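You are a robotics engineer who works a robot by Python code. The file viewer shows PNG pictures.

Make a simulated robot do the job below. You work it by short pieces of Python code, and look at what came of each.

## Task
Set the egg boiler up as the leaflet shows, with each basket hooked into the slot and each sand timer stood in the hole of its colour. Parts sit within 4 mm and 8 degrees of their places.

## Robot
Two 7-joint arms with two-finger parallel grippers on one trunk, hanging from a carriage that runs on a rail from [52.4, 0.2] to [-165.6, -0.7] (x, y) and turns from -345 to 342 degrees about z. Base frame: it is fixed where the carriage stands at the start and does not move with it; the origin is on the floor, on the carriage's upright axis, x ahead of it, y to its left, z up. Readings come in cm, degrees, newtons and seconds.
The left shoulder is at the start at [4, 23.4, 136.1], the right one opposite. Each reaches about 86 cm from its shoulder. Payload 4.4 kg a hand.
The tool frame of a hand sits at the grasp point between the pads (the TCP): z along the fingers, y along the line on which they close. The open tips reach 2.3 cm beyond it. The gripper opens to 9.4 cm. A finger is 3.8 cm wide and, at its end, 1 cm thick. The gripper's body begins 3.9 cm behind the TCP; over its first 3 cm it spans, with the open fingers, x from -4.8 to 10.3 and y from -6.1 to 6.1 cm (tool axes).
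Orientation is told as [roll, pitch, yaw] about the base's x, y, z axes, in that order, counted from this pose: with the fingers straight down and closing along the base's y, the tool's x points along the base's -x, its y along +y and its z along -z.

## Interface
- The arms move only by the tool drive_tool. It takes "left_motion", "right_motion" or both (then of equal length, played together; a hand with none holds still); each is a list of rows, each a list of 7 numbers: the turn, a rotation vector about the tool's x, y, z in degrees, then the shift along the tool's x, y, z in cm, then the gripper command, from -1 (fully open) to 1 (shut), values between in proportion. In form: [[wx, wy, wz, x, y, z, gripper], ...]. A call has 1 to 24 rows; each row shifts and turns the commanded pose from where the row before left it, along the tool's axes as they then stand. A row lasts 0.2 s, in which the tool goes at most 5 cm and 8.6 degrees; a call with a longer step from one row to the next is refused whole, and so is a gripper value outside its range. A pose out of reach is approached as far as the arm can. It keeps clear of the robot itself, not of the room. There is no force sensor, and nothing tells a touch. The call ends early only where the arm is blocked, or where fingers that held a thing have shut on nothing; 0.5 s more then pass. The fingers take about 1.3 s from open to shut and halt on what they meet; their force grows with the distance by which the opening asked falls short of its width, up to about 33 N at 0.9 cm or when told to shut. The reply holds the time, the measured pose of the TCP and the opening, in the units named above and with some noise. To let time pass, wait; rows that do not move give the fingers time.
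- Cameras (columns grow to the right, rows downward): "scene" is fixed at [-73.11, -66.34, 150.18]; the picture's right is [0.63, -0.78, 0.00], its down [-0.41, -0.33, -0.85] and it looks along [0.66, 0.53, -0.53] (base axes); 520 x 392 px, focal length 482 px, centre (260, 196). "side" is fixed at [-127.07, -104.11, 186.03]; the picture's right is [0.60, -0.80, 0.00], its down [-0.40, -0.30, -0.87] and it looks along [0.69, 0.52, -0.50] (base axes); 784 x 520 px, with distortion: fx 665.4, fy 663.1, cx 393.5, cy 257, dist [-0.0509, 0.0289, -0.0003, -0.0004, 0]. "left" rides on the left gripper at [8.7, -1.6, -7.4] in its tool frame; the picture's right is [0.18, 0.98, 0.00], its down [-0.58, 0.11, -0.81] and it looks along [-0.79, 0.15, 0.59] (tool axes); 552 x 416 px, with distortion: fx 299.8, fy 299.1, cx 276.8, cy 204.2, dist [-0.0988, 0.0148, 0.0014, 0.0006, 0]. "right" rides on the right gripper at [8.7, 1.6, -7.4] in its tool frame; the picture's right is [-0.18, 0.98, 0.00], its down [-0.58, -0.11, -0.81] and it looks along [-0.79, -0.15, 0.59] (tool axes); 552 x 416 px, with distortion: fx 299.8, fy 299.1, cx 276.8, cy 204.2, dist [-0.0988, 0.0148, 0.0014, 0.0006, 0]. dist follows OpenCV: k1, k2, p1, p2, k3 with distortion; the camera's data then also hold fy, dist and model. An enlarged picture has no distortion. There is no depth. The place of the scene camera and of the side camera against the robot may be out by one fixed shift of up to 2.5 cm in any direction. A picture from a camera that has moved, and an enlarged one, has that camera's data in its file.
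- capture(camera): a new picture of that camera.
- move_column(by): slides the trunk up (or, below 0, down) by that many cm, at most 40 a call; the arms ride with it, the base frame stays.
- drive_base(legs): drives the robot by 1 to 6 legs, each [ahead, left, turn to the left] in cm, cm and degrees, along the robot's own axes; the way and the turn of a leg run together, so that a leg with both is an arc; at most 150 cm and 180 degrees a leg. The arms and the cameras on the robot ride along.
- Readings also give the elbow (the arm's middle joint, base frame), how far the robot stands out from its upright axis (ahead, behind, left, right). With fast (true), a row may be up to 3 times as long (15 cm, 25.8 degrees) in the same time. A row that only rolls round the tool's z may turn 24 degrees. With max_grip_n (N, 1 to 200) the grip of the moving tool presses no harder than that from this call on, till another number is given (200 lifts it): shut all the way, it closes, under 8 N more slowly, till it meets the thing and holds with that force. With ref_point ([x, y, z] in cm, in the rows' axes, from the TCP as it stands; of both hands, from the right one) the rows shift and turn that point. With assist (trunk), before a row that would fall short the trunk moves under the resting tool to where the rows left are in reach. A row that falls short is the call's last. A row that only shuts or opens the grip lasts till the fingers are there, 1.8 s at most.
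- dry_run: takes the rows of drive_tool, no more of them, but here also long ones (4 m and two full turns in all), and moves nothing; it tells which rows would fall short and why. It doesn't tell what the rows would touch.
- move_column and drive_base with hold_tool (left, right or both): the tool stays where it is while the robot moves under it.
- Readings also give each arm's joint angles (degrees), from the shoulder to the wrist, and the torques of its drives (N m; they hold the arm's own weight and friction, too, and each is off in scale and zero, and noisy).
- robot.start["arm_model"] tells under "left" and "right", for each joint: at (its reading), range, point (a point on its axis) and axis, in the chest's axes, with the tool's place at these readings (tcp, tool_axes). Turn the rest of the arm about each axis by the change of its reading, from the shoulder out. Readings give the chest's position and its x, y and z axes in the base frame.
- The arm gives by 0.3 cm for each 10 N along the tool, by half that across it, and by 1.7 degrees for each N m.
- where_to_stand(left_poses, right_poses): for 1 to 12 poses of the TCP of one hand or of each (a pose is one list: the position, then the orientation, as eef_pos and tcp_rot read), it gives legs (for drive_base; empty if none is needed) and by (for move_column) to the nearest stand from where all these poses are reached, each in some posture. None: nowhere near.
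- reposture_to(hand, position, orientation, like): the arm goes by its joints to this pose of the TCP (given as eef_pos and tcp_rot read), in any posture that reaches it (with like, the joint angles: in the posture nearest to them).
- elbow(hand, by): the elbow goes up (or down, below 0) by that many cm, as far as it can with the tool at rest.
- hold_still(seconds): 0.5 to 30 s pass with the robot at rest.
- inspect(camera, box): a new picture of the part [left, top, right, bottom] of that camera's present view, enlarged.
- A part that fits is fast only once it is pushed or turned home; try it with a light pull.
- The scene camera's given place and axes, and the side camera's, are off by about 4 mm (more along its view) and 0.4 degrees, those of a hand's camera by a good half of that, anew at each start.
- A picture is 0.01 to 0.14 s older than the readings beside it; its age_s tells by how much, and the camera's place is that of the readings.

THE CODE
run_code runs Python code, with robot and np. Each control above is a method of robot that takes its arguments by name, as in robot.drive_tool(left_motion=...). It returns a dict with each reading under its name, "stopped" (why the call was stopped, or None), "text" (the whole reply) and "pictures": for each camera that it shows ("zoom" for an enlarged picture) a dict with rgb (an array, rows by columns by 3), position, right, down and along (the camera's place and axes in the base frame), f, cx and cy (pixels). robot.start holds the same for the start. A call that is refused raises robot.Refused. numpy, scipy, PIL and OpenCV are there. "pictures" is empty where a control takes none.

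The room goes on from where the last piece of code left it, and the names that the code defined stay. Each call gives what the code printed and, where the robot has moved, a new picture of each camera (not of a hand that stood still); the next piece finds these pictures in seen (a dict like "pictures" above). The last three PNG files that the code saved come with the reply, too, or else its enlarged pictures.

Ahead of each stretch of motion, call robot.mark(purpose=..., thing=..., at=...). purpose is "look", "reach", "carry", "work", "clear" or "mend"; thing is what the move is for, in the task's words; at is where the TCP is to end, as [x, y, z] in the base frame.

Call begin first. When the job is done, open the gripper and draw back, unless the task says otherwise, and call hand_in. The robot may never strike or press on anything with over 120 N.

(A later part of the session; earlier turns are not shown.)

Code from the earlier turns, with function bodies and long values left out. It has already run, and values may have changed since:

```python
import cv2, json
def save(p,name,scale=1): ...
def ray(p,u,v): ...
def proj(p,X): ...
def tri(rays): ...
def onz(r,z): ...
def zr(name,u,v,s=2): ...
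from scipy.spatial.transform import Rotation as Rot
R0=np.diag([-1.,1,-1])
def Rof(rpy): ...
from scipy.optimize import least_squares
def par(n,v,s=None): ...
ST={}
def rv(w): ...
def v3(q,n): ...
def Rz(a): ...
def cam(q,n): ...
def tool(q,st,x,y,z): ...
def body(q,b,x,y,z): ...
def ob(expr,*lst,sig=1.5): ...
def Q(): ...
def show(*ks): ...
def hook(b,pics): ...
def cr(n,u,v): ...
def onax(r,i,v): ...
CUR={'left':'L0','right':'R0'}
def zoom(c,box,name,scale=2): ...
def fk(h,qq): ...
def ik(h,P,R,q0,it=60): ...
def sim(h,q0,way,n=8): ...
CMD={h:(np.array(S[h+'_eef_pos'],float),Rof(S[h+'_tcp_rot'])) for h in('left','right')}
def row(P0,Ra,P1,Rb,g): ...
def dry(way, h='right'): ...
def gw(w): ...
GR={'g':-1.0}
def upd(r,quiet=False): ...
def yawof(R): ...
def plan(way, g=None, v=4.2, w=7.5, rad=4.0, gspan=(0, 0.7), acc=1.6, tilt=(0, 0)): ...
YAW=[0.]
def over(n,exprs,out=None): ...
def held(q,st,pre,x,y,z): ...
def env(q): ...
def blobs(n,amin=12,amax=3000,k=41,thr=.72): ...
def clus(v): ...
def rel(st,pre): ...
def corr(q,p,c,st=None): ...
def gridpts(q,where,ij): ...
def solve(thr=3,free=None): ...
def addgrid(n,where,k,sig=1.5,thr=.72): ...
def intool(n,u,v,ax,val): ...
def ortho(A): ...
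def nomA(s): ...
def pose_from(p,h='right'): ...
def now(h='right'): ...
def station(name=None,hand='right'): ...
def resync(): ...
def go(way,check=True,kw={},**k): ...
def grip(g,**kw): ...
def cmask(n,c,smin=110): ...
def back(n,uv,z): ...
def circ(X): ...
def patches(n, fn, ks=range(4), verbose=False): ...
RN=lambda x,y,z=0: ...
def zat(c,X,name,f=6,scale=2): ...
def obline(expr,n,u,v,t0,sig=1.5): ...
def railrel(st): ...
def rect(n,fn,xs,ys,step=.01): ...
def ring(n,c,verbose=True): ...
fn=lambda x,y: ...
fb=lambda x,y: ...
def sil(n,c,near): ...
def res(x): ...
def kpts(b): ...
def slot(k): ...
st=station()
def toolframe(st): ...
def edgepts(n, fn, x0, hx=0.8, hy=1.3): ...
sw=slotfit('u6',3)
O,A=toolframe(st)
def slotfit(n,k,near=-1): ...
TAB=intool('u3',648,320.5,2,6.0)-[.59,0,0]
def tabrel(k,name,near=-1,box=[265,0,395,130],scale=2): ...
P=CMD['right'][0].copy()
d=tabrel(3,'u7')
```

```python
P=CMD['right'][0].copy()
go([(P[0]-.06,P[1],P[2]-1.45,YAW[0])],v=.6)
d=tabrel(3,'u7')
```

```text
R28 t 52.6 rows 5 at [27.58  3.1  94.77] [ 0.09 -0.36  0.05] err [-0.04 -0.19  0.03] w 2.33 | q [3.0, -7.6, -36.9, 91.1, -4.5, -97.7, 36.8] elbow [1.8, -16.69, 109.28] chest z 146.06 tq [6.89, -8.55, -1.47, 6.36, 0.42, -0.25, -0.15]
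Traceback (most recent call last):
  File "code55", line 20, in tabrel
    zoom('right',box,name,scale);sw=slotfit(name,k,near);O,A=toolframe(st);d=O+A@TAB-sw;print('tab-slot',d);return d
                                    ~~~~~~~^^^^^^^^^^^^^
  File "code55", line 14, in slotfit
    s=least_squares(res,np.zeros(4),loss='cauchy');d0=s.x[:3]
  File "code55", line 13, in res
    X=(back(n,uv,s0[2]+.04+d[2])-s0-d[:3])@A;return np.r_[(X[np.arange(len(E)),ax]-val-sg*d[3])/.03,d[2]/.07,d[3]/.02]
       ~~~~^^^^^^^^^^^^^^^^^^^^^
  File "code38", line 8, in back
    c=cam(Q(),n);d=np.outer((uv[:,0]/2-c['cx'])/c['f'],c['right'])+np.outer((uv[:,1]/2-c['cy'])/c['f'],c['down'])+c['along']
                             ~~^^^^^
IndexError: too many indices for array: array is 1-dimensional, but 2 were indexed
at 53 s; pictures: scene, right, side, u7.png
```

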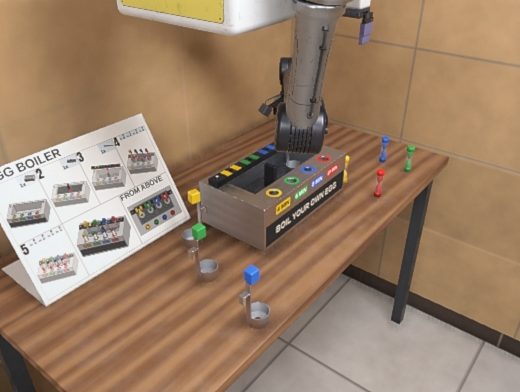

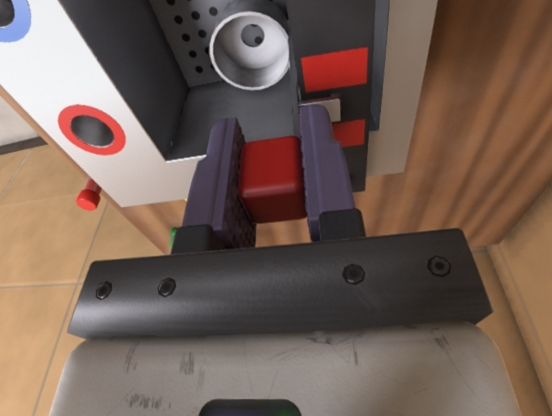

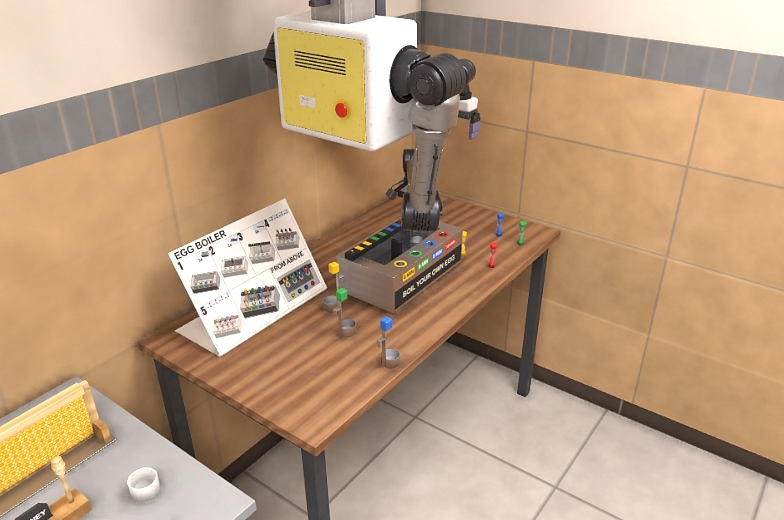

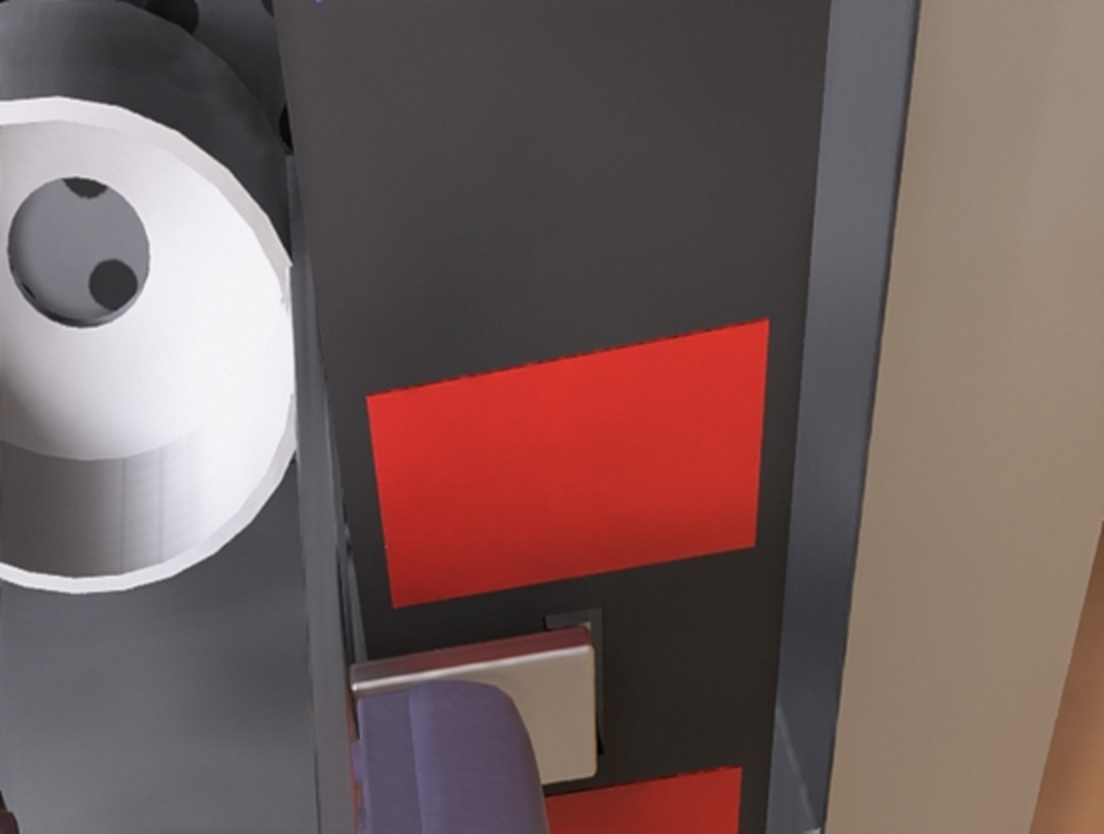

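```python
_src=slotfit
def slotfit(n,k,near=-1):
    q=Q();s0=slot(k);A=Rz(q['Ba'])
    w,gx,gy,ok,Hh=rect(n,lambda x,y:s0+A@np.array([x,y,.04]),(near*1.8-1.5,near*1.8+1.5),(-2,2),.02);ch=w-w.mean(2,keepdims=True)
    u=np.median(ch[80:120,60:90].reshape(-1,3),0);t=cv2.morphologyEx((((ch@u)/(u@u)>.6)&ok).astype(np.uint8),cv2.MORPH_OPEN,np.ones((25,25)))
    nn,lab,_,_=cv2.connectedComponentsWithStats(t);m=lab==lab[100,75];d0=A@np.array([gx[m].mean()-near*1.8,gy[m].mean(),0])
    for it in range(2):
        fn=lambda x,y:s0+d0+A@np.array([x,y,.04])
        E=edgepts(n,fn,near*1.8)
        if it:
            try: E+=edgepts(n,fn,-near*1.8)
            except Exception: pass
        uv=np.array([e[2] for e in E]);ax=np.array([e[0] for e in E]);val=np.array([e[1] for e in E])
        sg=np.where(ax==1,np.sign(val),np.sign(val)*np.sign(abs(val)-1.8))
        def res(d):
            X=(back(n,uv,s0[2]+.04+d[2])-s0-d[:3])@A;return np.r_[(X[np.arange(len(E)),ax]-val-sg*d[3])/.03,d[2]/.07,d[3]/.02]
        s=least_squares(res,np.r_[d0,0],loss='cauchy');d0=s.x[:3]
    print('slot shift',s.x.round(3),'n',len(E),'rms %.3f'%(.03*s.fun[:-2].std()));return s0+d0
d=tabrel(3,'u7',scale=0)
assert d[2]<-1.55
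def tobasket(b,name,prev,da=0,zc=101):
    q=Q();kp=body(q,b,0,-1.15,13.4);ka=q[b+'a']+da;P=CMD['right'][0].copy()
    robot.mark(purpose='clear',thing=prev,at=[P[0],P[1],zc])
    grip(gw(4.6))
    robot.mark(purpose='reach',thing=name,at=list(kp))
    go([(P[0],P[1],zc+.5,YAW[0]),(kp[0],kp[1],98.5,ka),(*kp,ka)],g=gw(5.2),rad=[2.8,4.5],v=4.4,acc=2.4)
    st=station();print('off',ST[st][0]-kp)
    zoom('right',[180,0,440,230],b+'g');over(b+'g',kpts(b))
tobasket('kb','blue basket','red basket')
zat('scene',slot(3),'u8',f=8)
```

```text
slot shift [-0.23 -0.16 -0.01  0.01] n 60 rms 0.003
tab-slot [ 0.13 -0.02 -1.75]
R29 grip t 53.4 w 4.64 at [27.67  3.38 94.78] err [0.05 0.09 0.03] None tq [8.02, -9.15, -0.75, 6.65, 0.25, -0.02, -0.05]
R30 t 57.6 rows 19 at [-21.04 -22.29  89.29] [-0.03  0.08 84.85] err [-0.12  0.   -0.11] w 5.22 | q [-34.3, 48.3, -76.6, 111.8, -27.4, -61.8, 9.3] elbow [-17.3, -49.43, 123.25] chest z 146.07 tq [-8.78, 5.68, -4.23, 4.99, 0.14, 0.12, 0.01]
off [-0.12  0.   -0.11]
kbg K('kb',-Kw,Kl,Kh) 633.4 395.4
kbg K('kb',Kw,Kl,Kh) 635.5 467.0
kbg K('kb',-Kw,0,Kh) 496.5 417.5
kbg K('kb',-Kw,0,Ks) 504.2 533.7
kbg K('kb',0,-1.15,14.36) 418.5 765.1
at 58 s; pictures: scene, right, side, kbg.png, u8.png
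```

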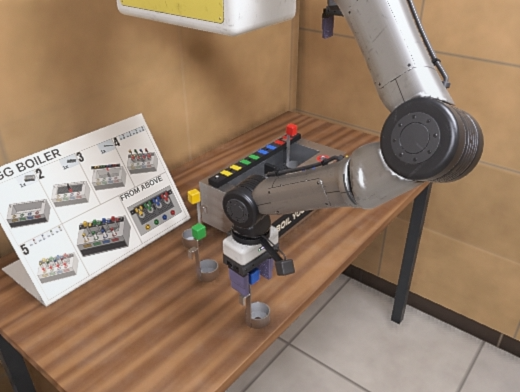

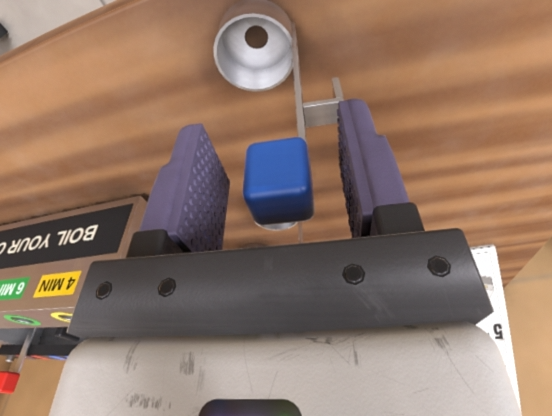

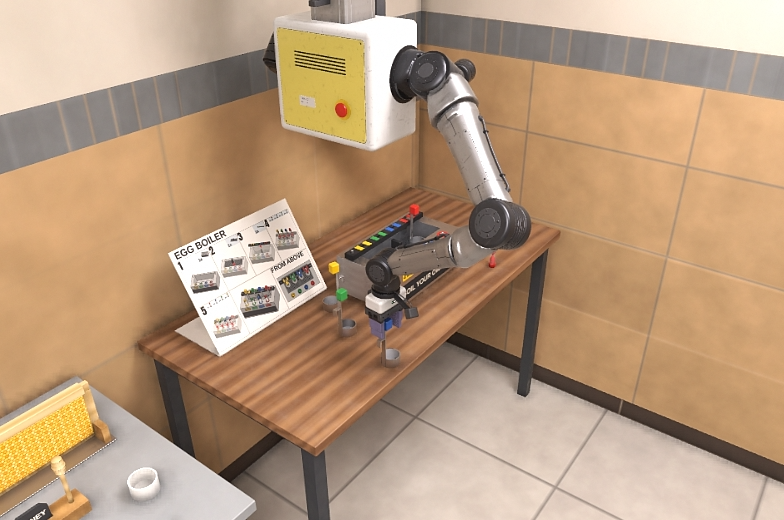

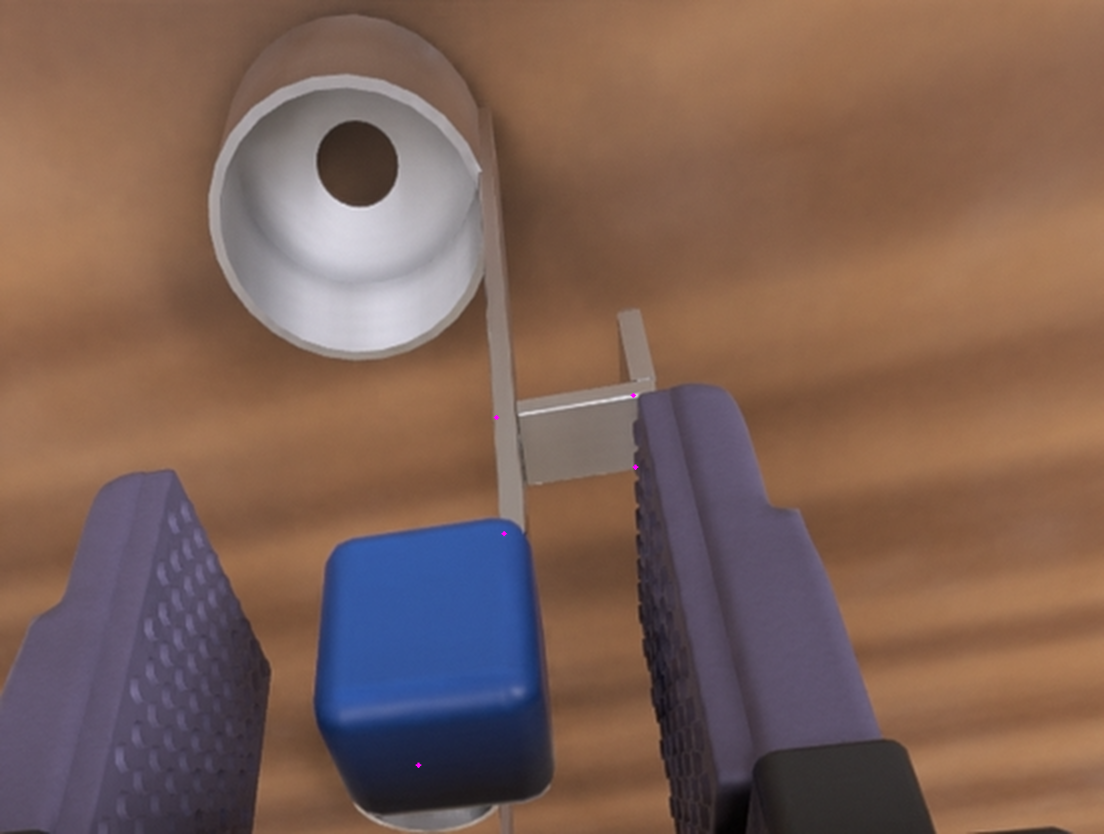

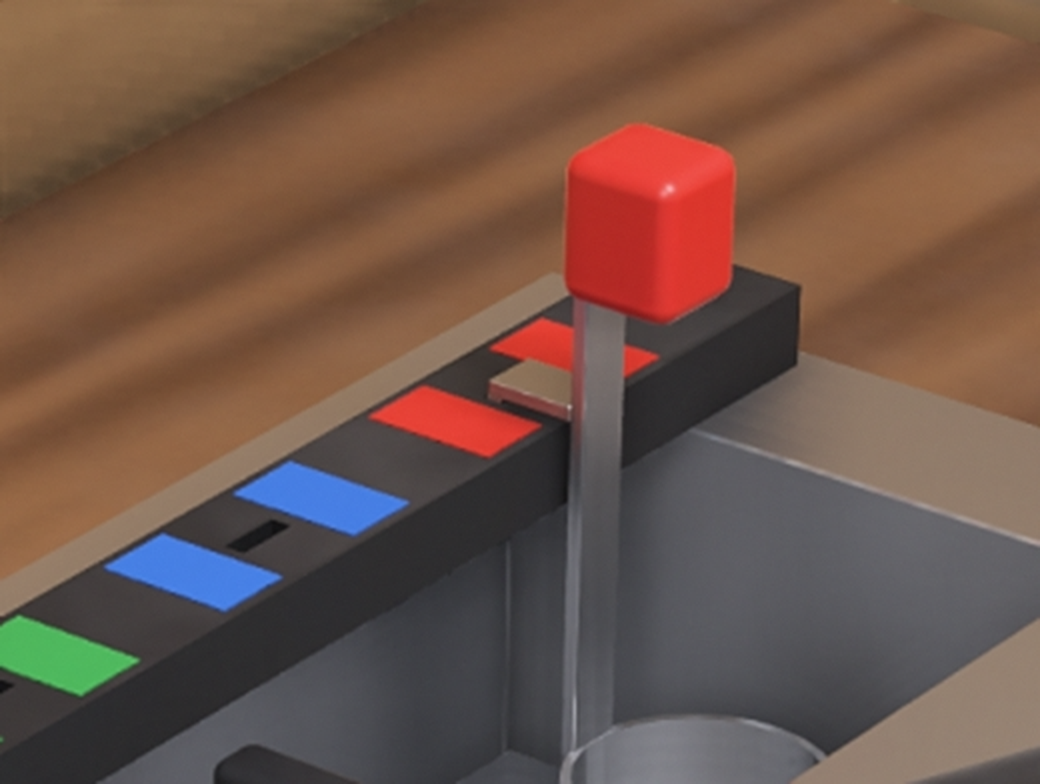

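```python
def plan(way,g=None,v=4.2,w=7.5,rad=4.,gspan=(0,.7),acc=1.6,tilt=(0,0),slow=None,slow0=None):
    P,R=CMD['right'];e=Rot.from_matrix(R@R0.T).as_euler('xyz',degrees=True)
    a0=e[2]+360*round((YAW[0]-e[2])/360)
    pts=[np.r_[P,a0]]+[np.array(x,float) for x in way];den=[pts[0]]
    for i in range(1,len(pts)-1):
        a,b,c=pts[i-1:i+2];l1=np.linalg.norm((b-a)[:3]);l2=np.linalg.norm((c-b)[:3])
        rr=rad[i-1] if np.ndim(rad) else rad
        A=b+(a-b)*min(.5,rr/l1);C=b+(c-b)*min(.5,rr/l2)
        den+=[den[-1]+(A-den[-1])*s for s in np.linspace(0,1,30)[1:]]
        den+=[(1-s)**2*A+2*s*(1-s)*b+s*s*C for s in np.linspace(0,1,20)[1:]]
    den+=[den[-1]+(pts[-1]-den[-1])*s for s in np.linspace(0,1,30)[1:]]
    den=np.array(den);d=np.diff(den,axis=0);L=np.linalg.norm(d[:,:3],axis=1);vv=np.full(len(L),v)
    if slow: vv=np.minimum(vv,slow[0]+slow[1]*(L.sum()-np.cumsum(L)))
    if slow0: vv=np.minimum(vv,slow0[0]+slow0[1]*np.cumsum(L))
    c=np.r_[0,np.cumsum(np.maximum(L/vv,np.abs(d[:,3])/w)+1e-9)]
    for n in range(1,200):
        k=np.arange(n);sp=np.minimum(1,np.minimum(k+.6,n-k-.4)/(acc+.6))
        if sp.sum()>=c[-1]: break
    s=np.cumsum(sp)/sp.sum();rows=[];g0=GR['g'];g1=g0 if g is None else g;PATH.clear()
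    for f in s:
        x=np.array([np.interp(f*c[-1],c,den[:,j]) for j in range(4)]);R1=Rof([e[0]*(1-f)+tilt[0]*f,e[1]*(1-f)+tilt[1]*f,x[3]]);PATH.append(x)
        gg=g0+(g1-g0)*np.clip((f-gspan[0])/(gspan[1]-gspan[0]),0,1)
        rows.append(row(P,R,x[:3],R1,gg));P,R=x[:3],R1
    return rows,(P,R),g1,pts[-1][3]
PATH=[]
def gripshift(dx,dy,wmid,**kw):
    r=robot.drive_tool(right_motion=[[0,0,0,dx,dy,0,gw(wmid)],[0,0,0,0,0,0,1]],**kw);GR['g']=1;upd(r,True)
    P,R=CMD['right'];CMD['right']=(P+R@np.array([dx,dy,0]),R);print(CUR['right'],'grip w',r['right_width'],r['stopped'],now()[0],r['right_eef_pos'])
gripshift(0,.17,4.4)
st=station();zoom('right',[265,45,375,130],'v1',0)
s_=slot(2);a=Q()['Ba'];tx,ty=s_[0]-.05,s_[1]-2.81
robot.mark(purpose='carry',thing='blue basket',at=[tx,ty,s_[2]+4.3])
P=CMD['right'][0].copy()
way=[(P[0],P[1],97,YAW[0]),(-8,-12,105,52),(tx+.5,ty-1.4,104.3,a),(tx,ty-.35,s_[2]+7.1,a)]
kw=dict(rad=[4,6,1.2],v=4.6,acc=1.6,slow=(1.3,.2))
rows,*_=plan(way,**kw);print(len(rows),robot.dry_run(right_motion=rows[:24])['text']);print(np.array(PATH))
```

```text
R31 grip w 2.37 None [-21.11 -22.39  89.38] [-21.0, -22.32, 89.34]
19 every row is in reach
[[-21.09 -22.28  90.65  84.94]
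 [-21.06 -22.26  93.98  84.86]
 [-19.37 -20.93  97.87  80.6 ]
 [-16.41 -18.6   99.86  73.15]
 [-13.44 -16.27 101.67  65.69]
 [-10.41 -13.96 103.37  58.23]
 [ -7.02 -11.76 104.48  50.77]
 [ -3.2   -9.68 104.87  43.31]
 [  0.91  -7.68 104.78  35.85]
 [  5.03  -5.68 104.68  28.39]
 [  9.15  -3.68 104.58  20.94]
 [ 13.14  -1.74 104.48  13.69]
 [ 16.5   -0.12 104.4    7.62]
 [ 19.24   1.21 104.33   2.65]
 [ 20.45   2.09 102.79   0.24]
 [ 20.3    2.42 100.72   0.24]
 [ 20.17   2.69  99.03   0.24]
 [ 20.09   2.85  97.99   0.24]
 [ 20.06   2.91  97.64   0.24]]
at 59 s; pictures: scene, right, side, 270_zoom.png
```

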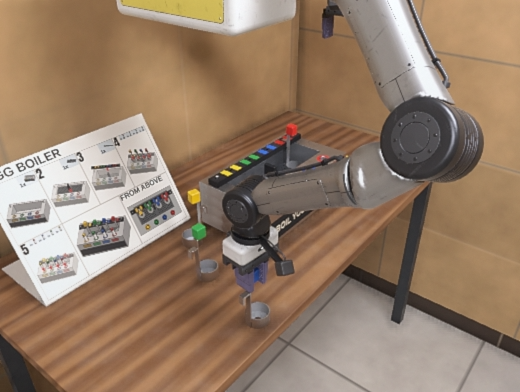

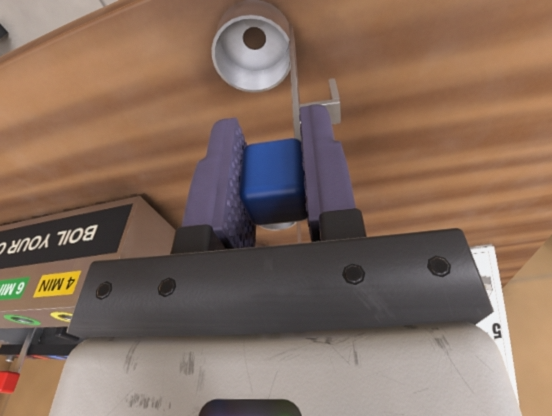

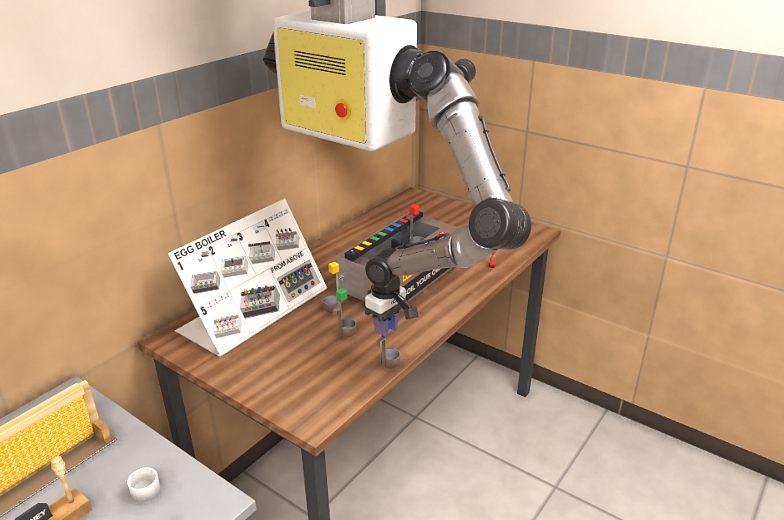

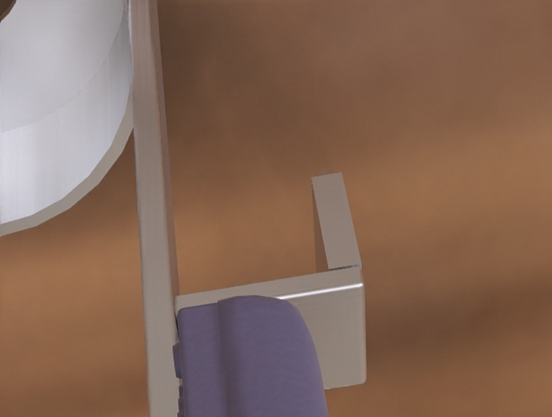

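```python
go(way,**kw)
st=station();zoom('right',[265,45,375,130],'v2')
TAB=intool('v2',654,349,2,6.02)-[.59,0,0];print(TAB)
d=tabrel(2,'v3',scale=0)
O,A=toolframe(st)
zat('scene',s_+np.array([0,0,1.5]),'v4',f=12);over('v4',[O+A@(TAB+np.array(e)) for e in[(.59,.15,0),(.59,-.15,0),(.59,.15,-1.95)]]+[s_])
```

```text
R32 t 62.7 rows 19 at [20.08  2.92 97.69] [0.06 0.27 0.42] err [0.01 0.02 0.05] w 2.32 | q [-8.7, -8.1, -38.5, 105.2, -11.8, -103.2, 34.7] elbow [-5.74, -16.21, 109.54] chest z 146.1 tq [3.48, -8.75, -2.44, 7.29, 0.17, 0.14, -0.08]
[-0.09  2.84  6.02]
slot shift [-0.09 -0.06  0.08  0.01] n 88 rms 0.005
tab-slot [ 0.09 -0.24  1.06]
at 63 s; pictures: scene, right, side, v2.png, v4.png
```

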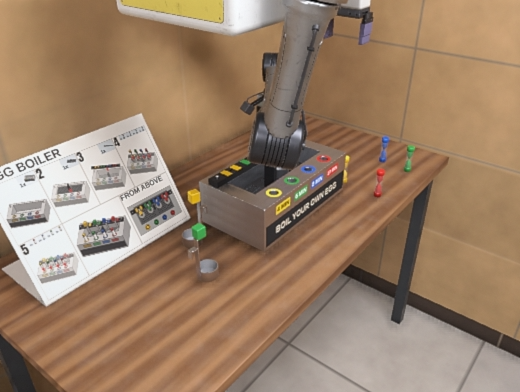

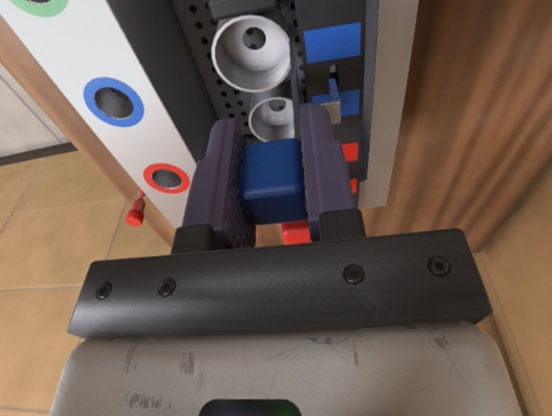

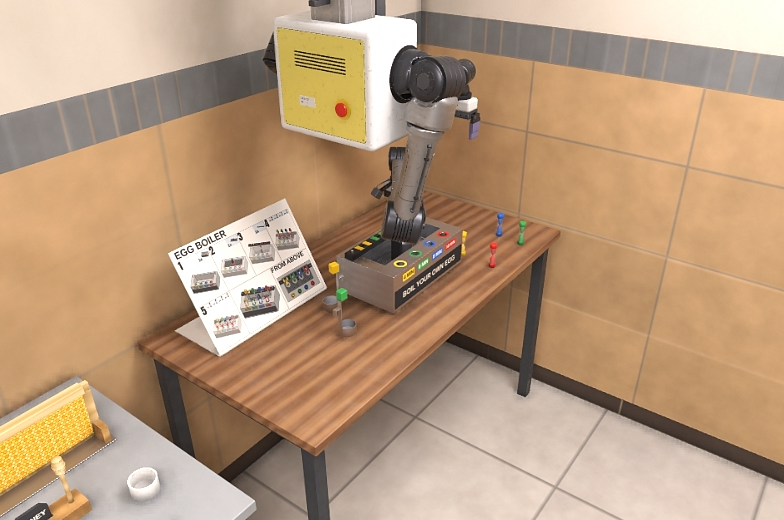

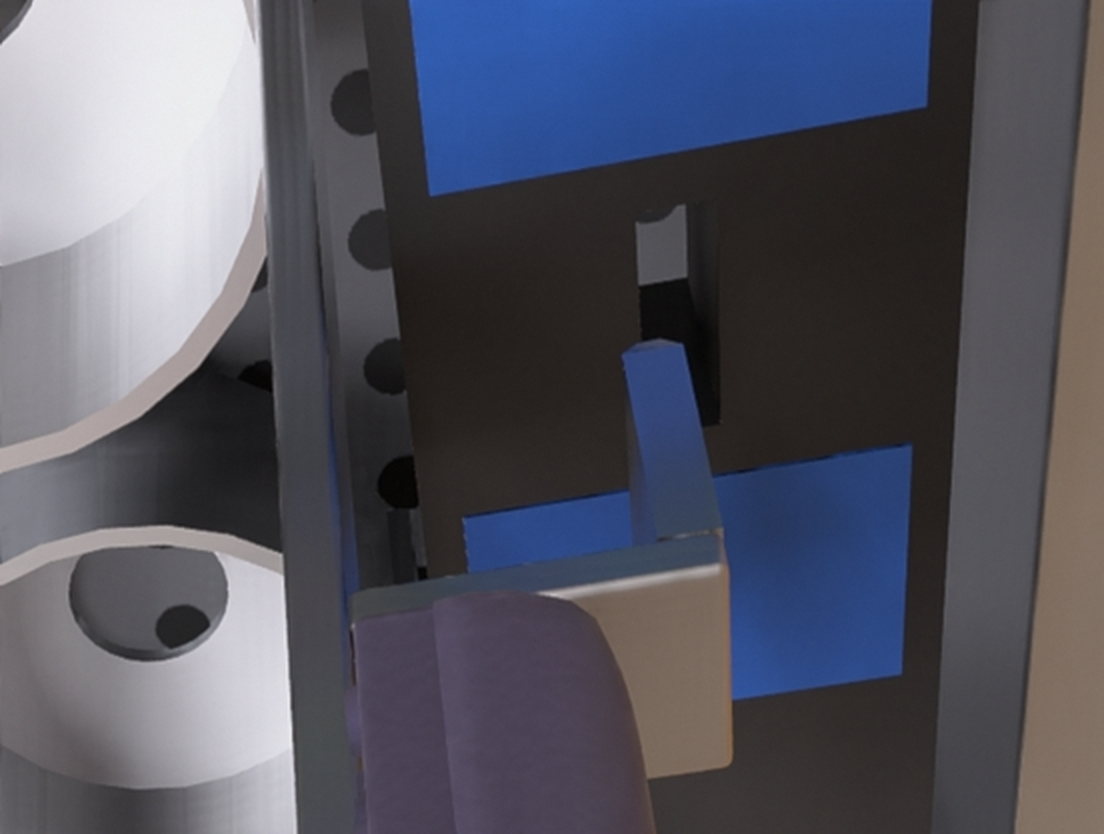

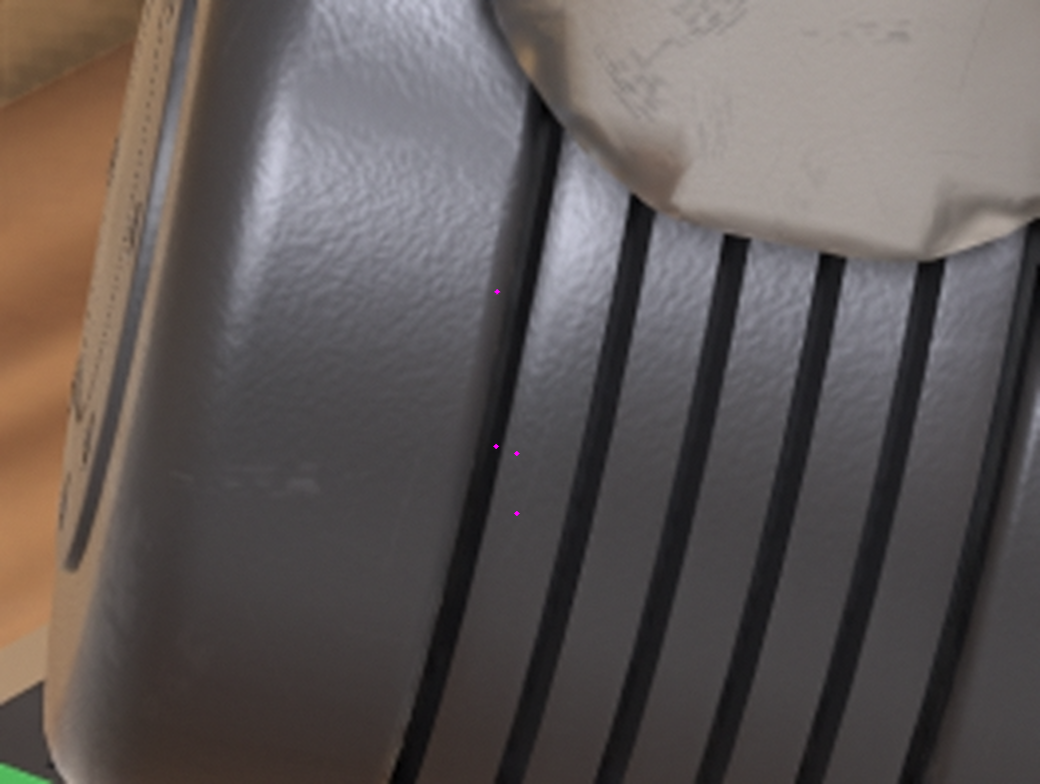

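```python
def hookin(k,d,name,near=-1,box=[265,0,395,130]):
    bias=np.array([-.04*near,0,0]);P=CMD['right'][0].copy();e=d-bias
    go([(P[0]-e[0],P[1]-.85*e[1],P[2]-d[2]+.42,YAW[0])],v=.6,acc=.8)
    d=tabrel(k,name,near,box,0);e=d-bias;P=CMD['right'][0].copy()
    assert abs(e[:2]).max()<.22 and d[2]>.2
    c=.8*e[:2]*(abs(e[:2])>.03)
    go([(P[0]-c[0],P[1]-c[1],P[2]-.1,YAW[0]),(P[0]-c[0],P[1]-c[1],P[2]-d[2]-.38,YAW[0])],v=.28,rad=.05,acc=.6)
    d=tabrel(k,name+'a',near,box,2);e=d-bias;P=CMD['right'][0].copy()
    assert d[2]<-.18 and abs(e[:2]).max()<.16
    go([(P[0]-.6*e[0],P[1]-.6*e[1],P[2]-d[2]-1.76,YAW[0])],v=.6,acc=1)
    return tabrel(k,name+'b',near,box,2)
d=hookin(2,d,'v5')
```

```text
R33 t 63.6 rows 3 at [19.99  3.13 97.05] [0.22 0.23 0.38] err [-0.03  0.02  0.05] w 2.32 | q [-8.7, -8.2, -38.5, 104.1, -11.8, -102.0, 34.9] elbow [-5.74, -16.21, 109.54] chest z 146.1 tq [3.47, -8.84, -2.39, 7.13, 0.25, 0.16, -0.01]
slot shift [-0.19 -0.02  0.1   0.01] n 69 rms 0.003
tab-slot [ 0.11 -0.06  0.4 ]
R34 t 64.6 rows 4 at [20.01  3.17 96.49] [0.23 0.42 0.49] err [0.04 0.02 0.27] w 2.32 | q [-8.8, -8.1, -38.4, 103.1, -11.6, -101.1, 35.0] elbow [-6.1, -16.21, 109.39] chest z 146.11 tq [3.5, -8.3, -1.88, 4.8, 0.15, 0.55, -0.06]
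slot shift [ 0.01 -0.02  0.01  0.02] n 53 rms 0.002
tab-slot [-0.1  -0.01 -0.07]
Traceback (most recent call last):
  File "code61", line 13, in <module>
    d=hookin(2,d,'v5')
  File "code61", line 10, in hookin
    assert d[2]<-.18 and abs(e[:2]).max()<.16
           ^^^^^^^^^^^^^^^^^^^^^^^^^^^^^^^^^^
AssertionError
at 65 s; pictures: scene, right, side, v5a.png
```

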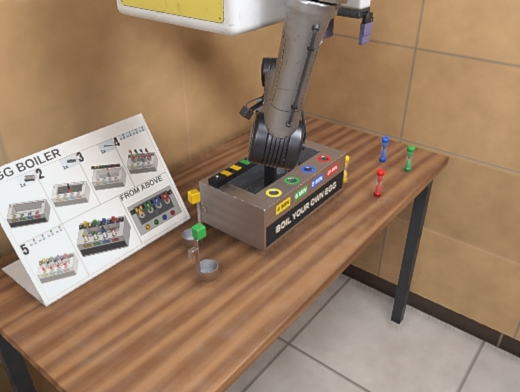

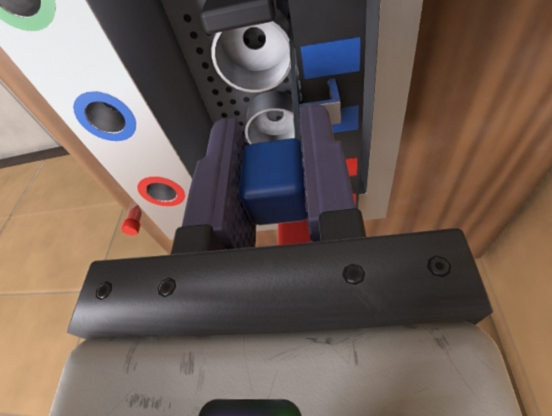

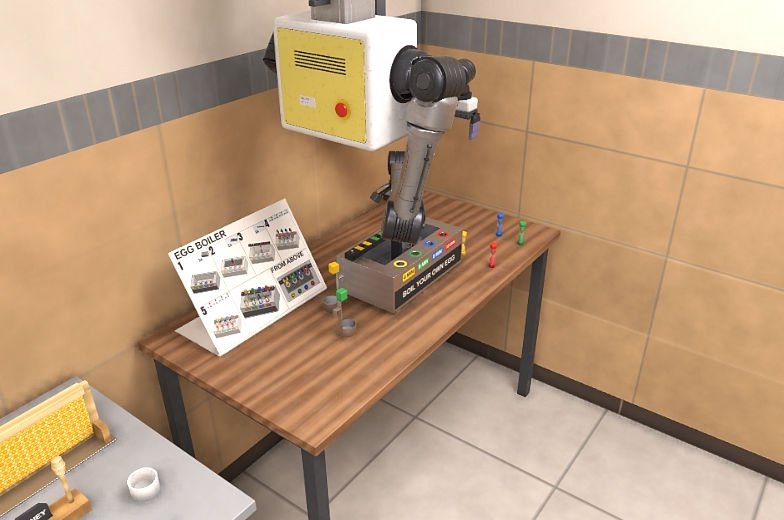

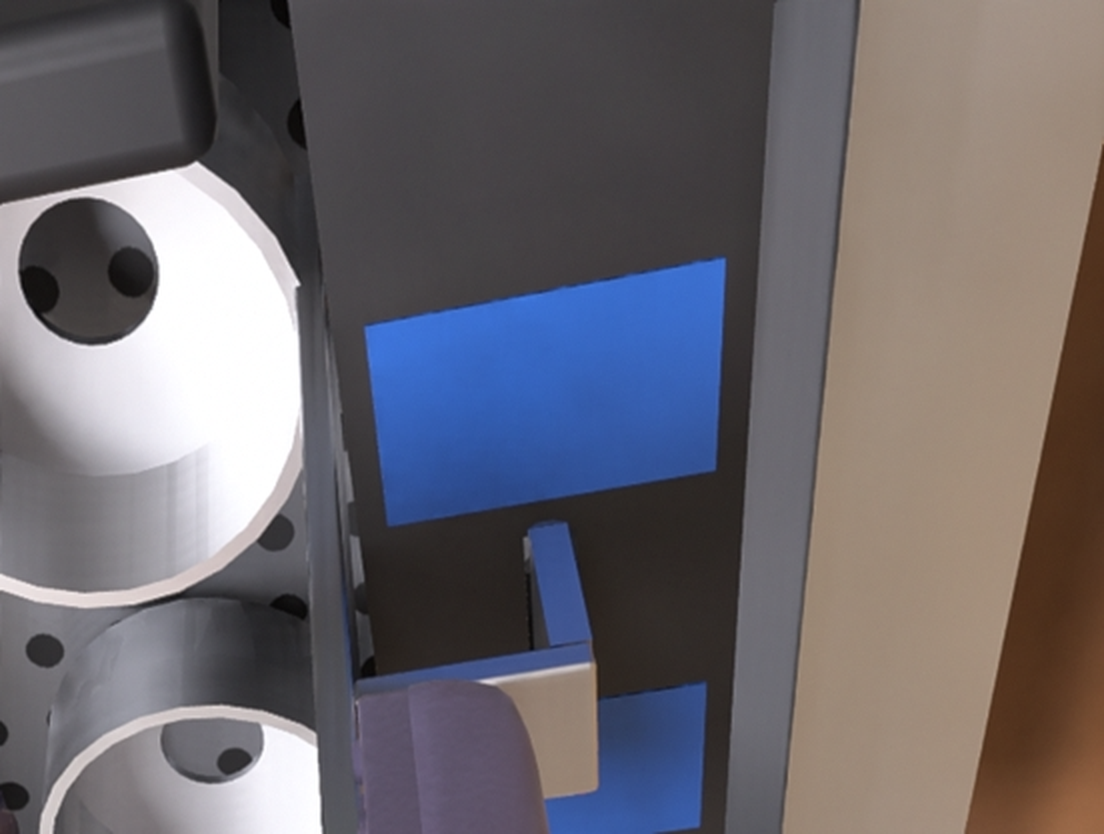

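```python
robot.mark(purpose='mend',thing='blue basket',at=[tx,ty,s_[2]+4.3])
TAB=intool('v2',654,349,2,5.82)-[.59,0,0];print(TAB)
d=tabrel(2,'v6',scale=0)
P=CMD['right'][0].copy()
go([(P[0]+.03,P[1],P[2]+.35,YAW[0]),(P[0]+.17,P[1],P[2]+.38,YAW[0])],v=.35,rad=.05,acc=.3)
d=tabrel(2,'v6',scale=0);zoom('right',[295,55,375,115],'v7')
```

```text
[0.04 2.82 5.82]
slot shift [ 0.01 -0.02  0.01  0.02] n 54 rms 0.002
tab-slot [-0.22 -0.03  0.13]
R35 t 65.6 rows 3 at [20.09  3.07 96.43] [0.19 0.39 0.47] err [-0.04 -0.09 -0.18] w 2.32 | q [-8.6, -8.1, -38.3, 103.3, -11.7, -101.3, 34.9] elbow [-5.79, -16.18, 109.64] chest z 146.09 tq [4.13, -9.25, -2.18, 7.32, 0.24, -0.01, -0.08]
slot shift [-0.19 -0.05 -0.07  0.  ] n 65 rms 0.004
tab-slot [ 0.06 -0.11  0.14]
at 66 s; pictures: scene, side, v7.png
```

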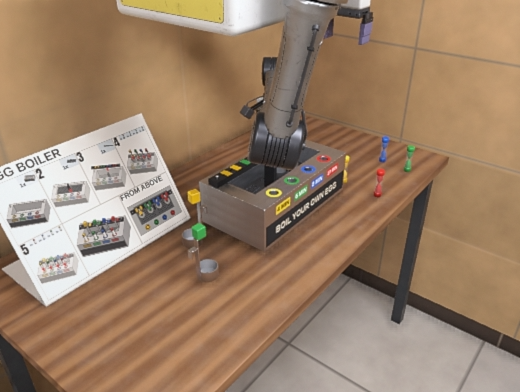

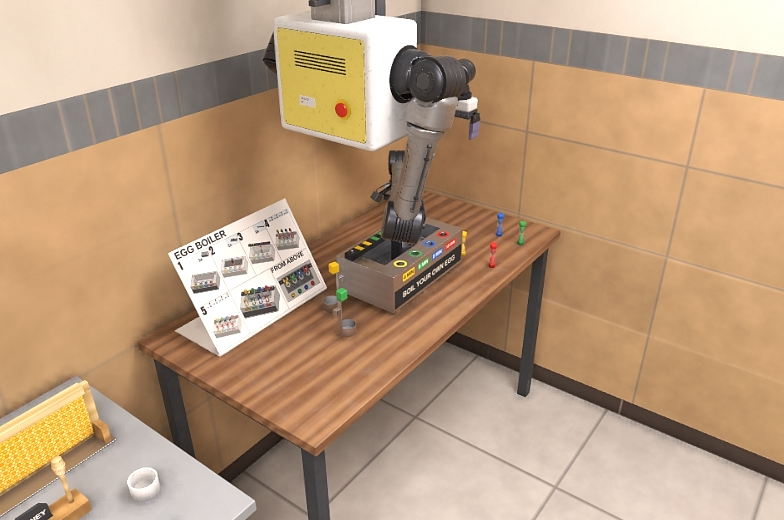

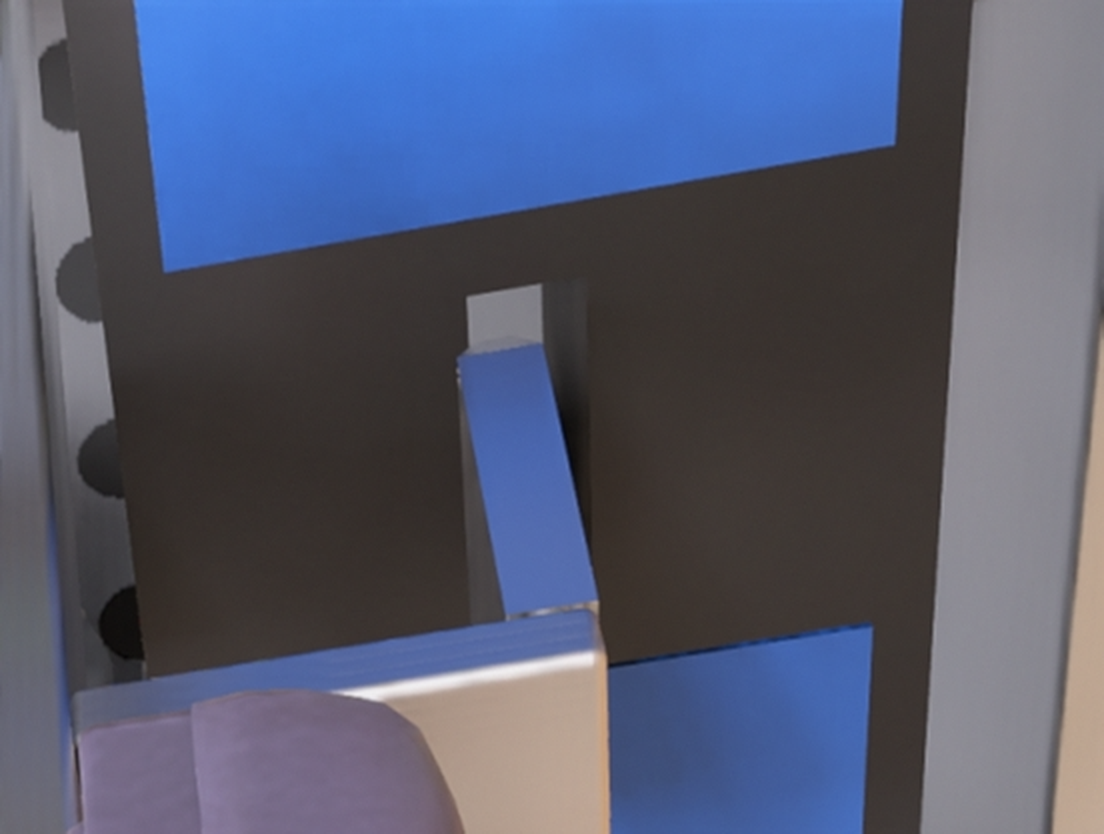

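```python
robot.mark(purpose='carry',thing='blue basket',at=[tx,ty,s_[2]+4.2])
P=CMD['right'][0].copy()
go([(P[0],P[1]+.05,P[2]-.1,YAW[0]),(P[0],P[1]+.05,P[2]-.65,YAW[0])],v=.28,rad=.05,acc=.6)
d=tabrel(2,'v8');P=CMD['right'][0].copy()
assert d[2]<-.15
go([(P[0]-.6*d[0],P[1]-.6*d[1],P[2]-d[2]-1.72,YAW[0])],v=.6,acc=1)
d=tabrel(2,'v9')
```

```text
R36 t 66.7 rows 4 at [20.07  3.25 95.95] [0.17 0.22 0.51] err [-0.07  0.04  0.  ] w 2.32 | q [-8.7, -8.1, -38.2, 102.3, -11.7, -100.2, 35.1] elbow [-5.77, -15.91, 109.44] chest z 146.1 tq [4.19, -8.76, -2.34, 6.96, 0.23, 0.01, -0.01]
slot shift [-0.14  0.05  0.01  0.01] n 55 rms 0.003
tab-slot [ 0.   -0.03 -0.41]
R37 t 67.7 rows 4 at [20.02  3.27 94.73] [0.12 0.23 0.53] err [-0.11  0.04  0.09] w 2.32 | q [-8.6, -7.9, -38.0, 100.2, -11.5, -98.2, 35.3] elbow [-5.72, -16.32, 109.86] chest z 146.1 tq [4.12, -9.23, -2.21, 6.21, 0.05, 0.12, 0.01]
slot shift [-0.19  0.06  0.    0.01] n 49 rms 0.002
tab-slot [ 0.01 -0.02 -1.62]
at 68 s; pictures: scene, right, side, v8.png, v9.png
```

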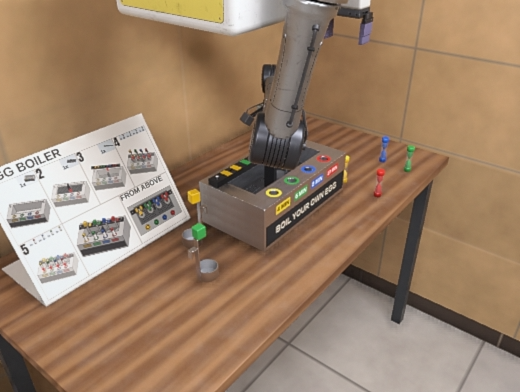

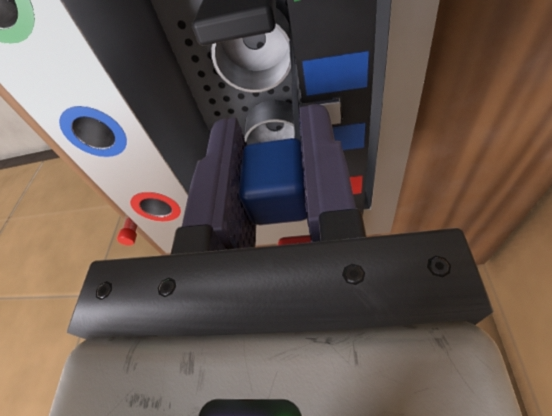

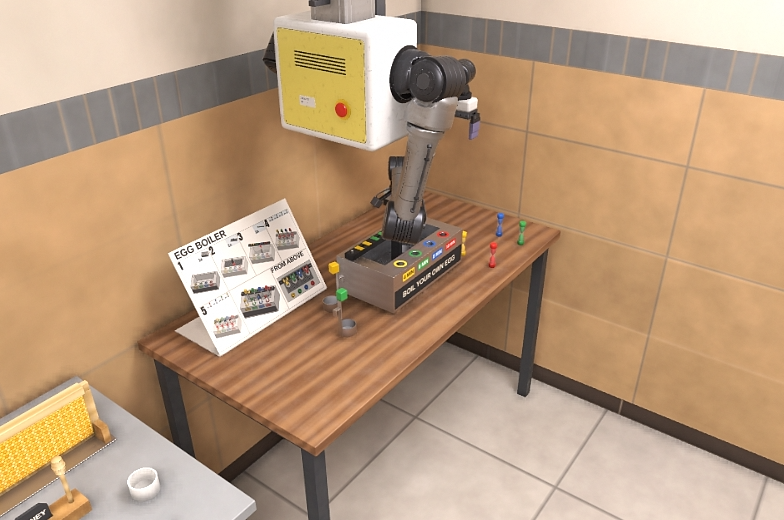

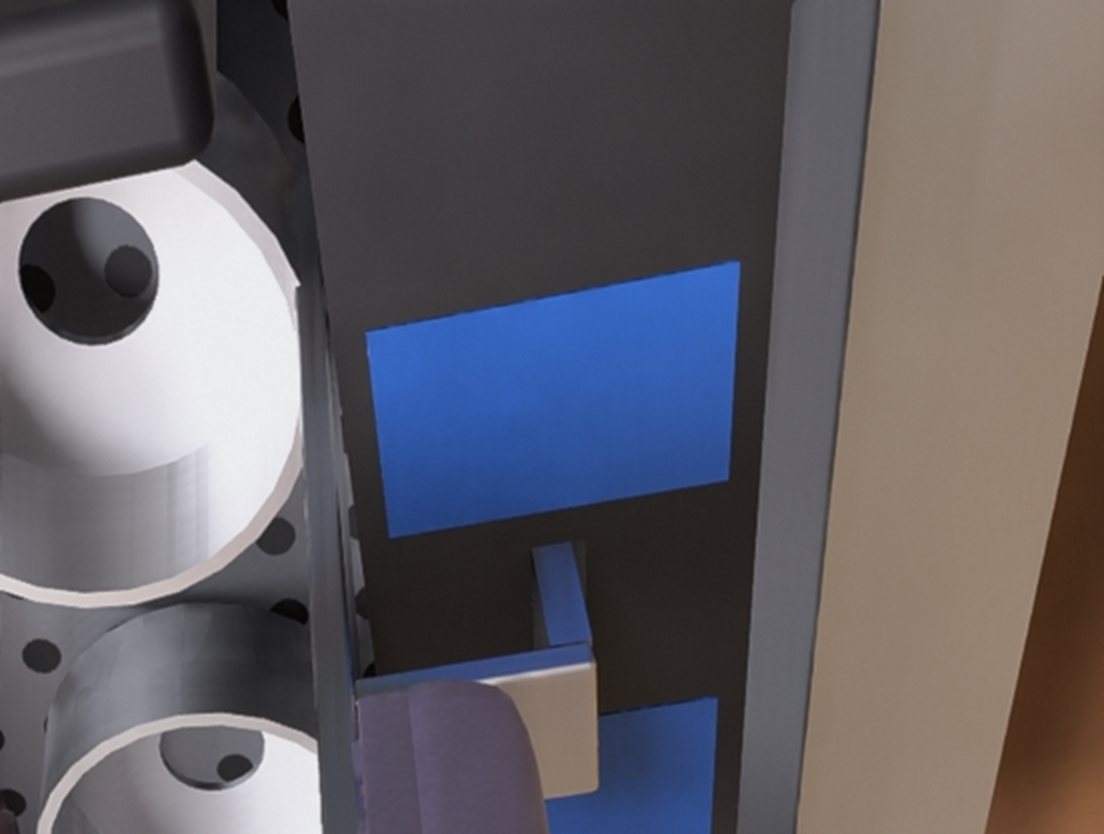

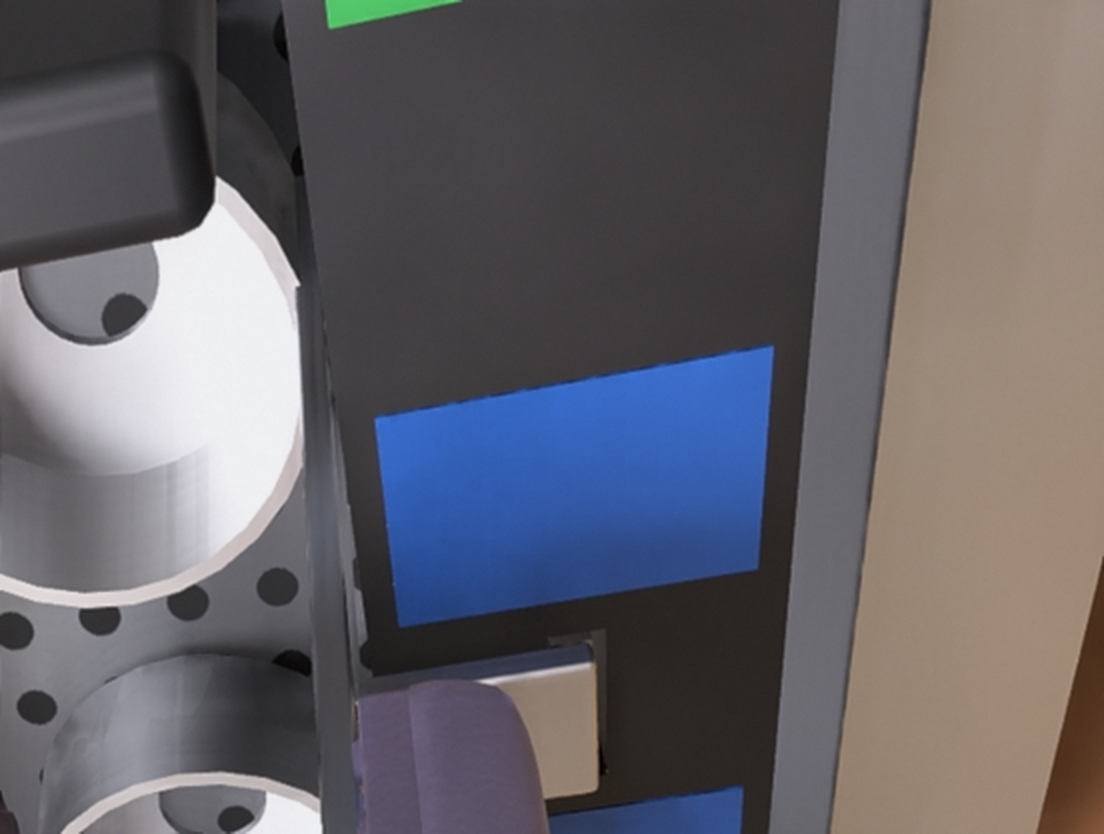

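```python
tobasket('kg','green basket','blue basket',da=-.4)
zat('scene',slot(2.5),'v10',f=8)
```

```text
R38 grip t 68.5 w 4.66 at [20.07  3.28 94.63] err [-0.06  0.06 -0.01] None tq [3.47, -8.64, -2.21, 7.11, 0.21, 0.12, -0.04]
R39 t 72.3 rows 17 at [-17.55  -4.79  89.47] [-0.35  0.06 85.43] err [-0.22 -0.21  0.07] w 5.27 | q [-22.6, 24.9, -86.6, 106.6, -21.7, -81.2, 5.0] elbow [-15.97, -36.33, 113.32] chest z 146.03 tq [-7.24, -0.84, -3.78, 6.66, 0.23, 0.1, -0.05]
off [-0.22 -0.21  0.07]
kgg K('kg',-Kw,Kl,Kh) 627.2 402.4
kgg K('kg',Kw,Kl,Kh) 629.7 472.2
kgg K('kg',-Kw,0,Kh) 493.2 423.5
kgg K('kg',-Kw,0,Ks) 499.4 537.9
kgg K('kg',0,-1.15,14.36) 414.0 763.4
at 72 s; pictures: scene, right, side, kgg.png, v10.png
```

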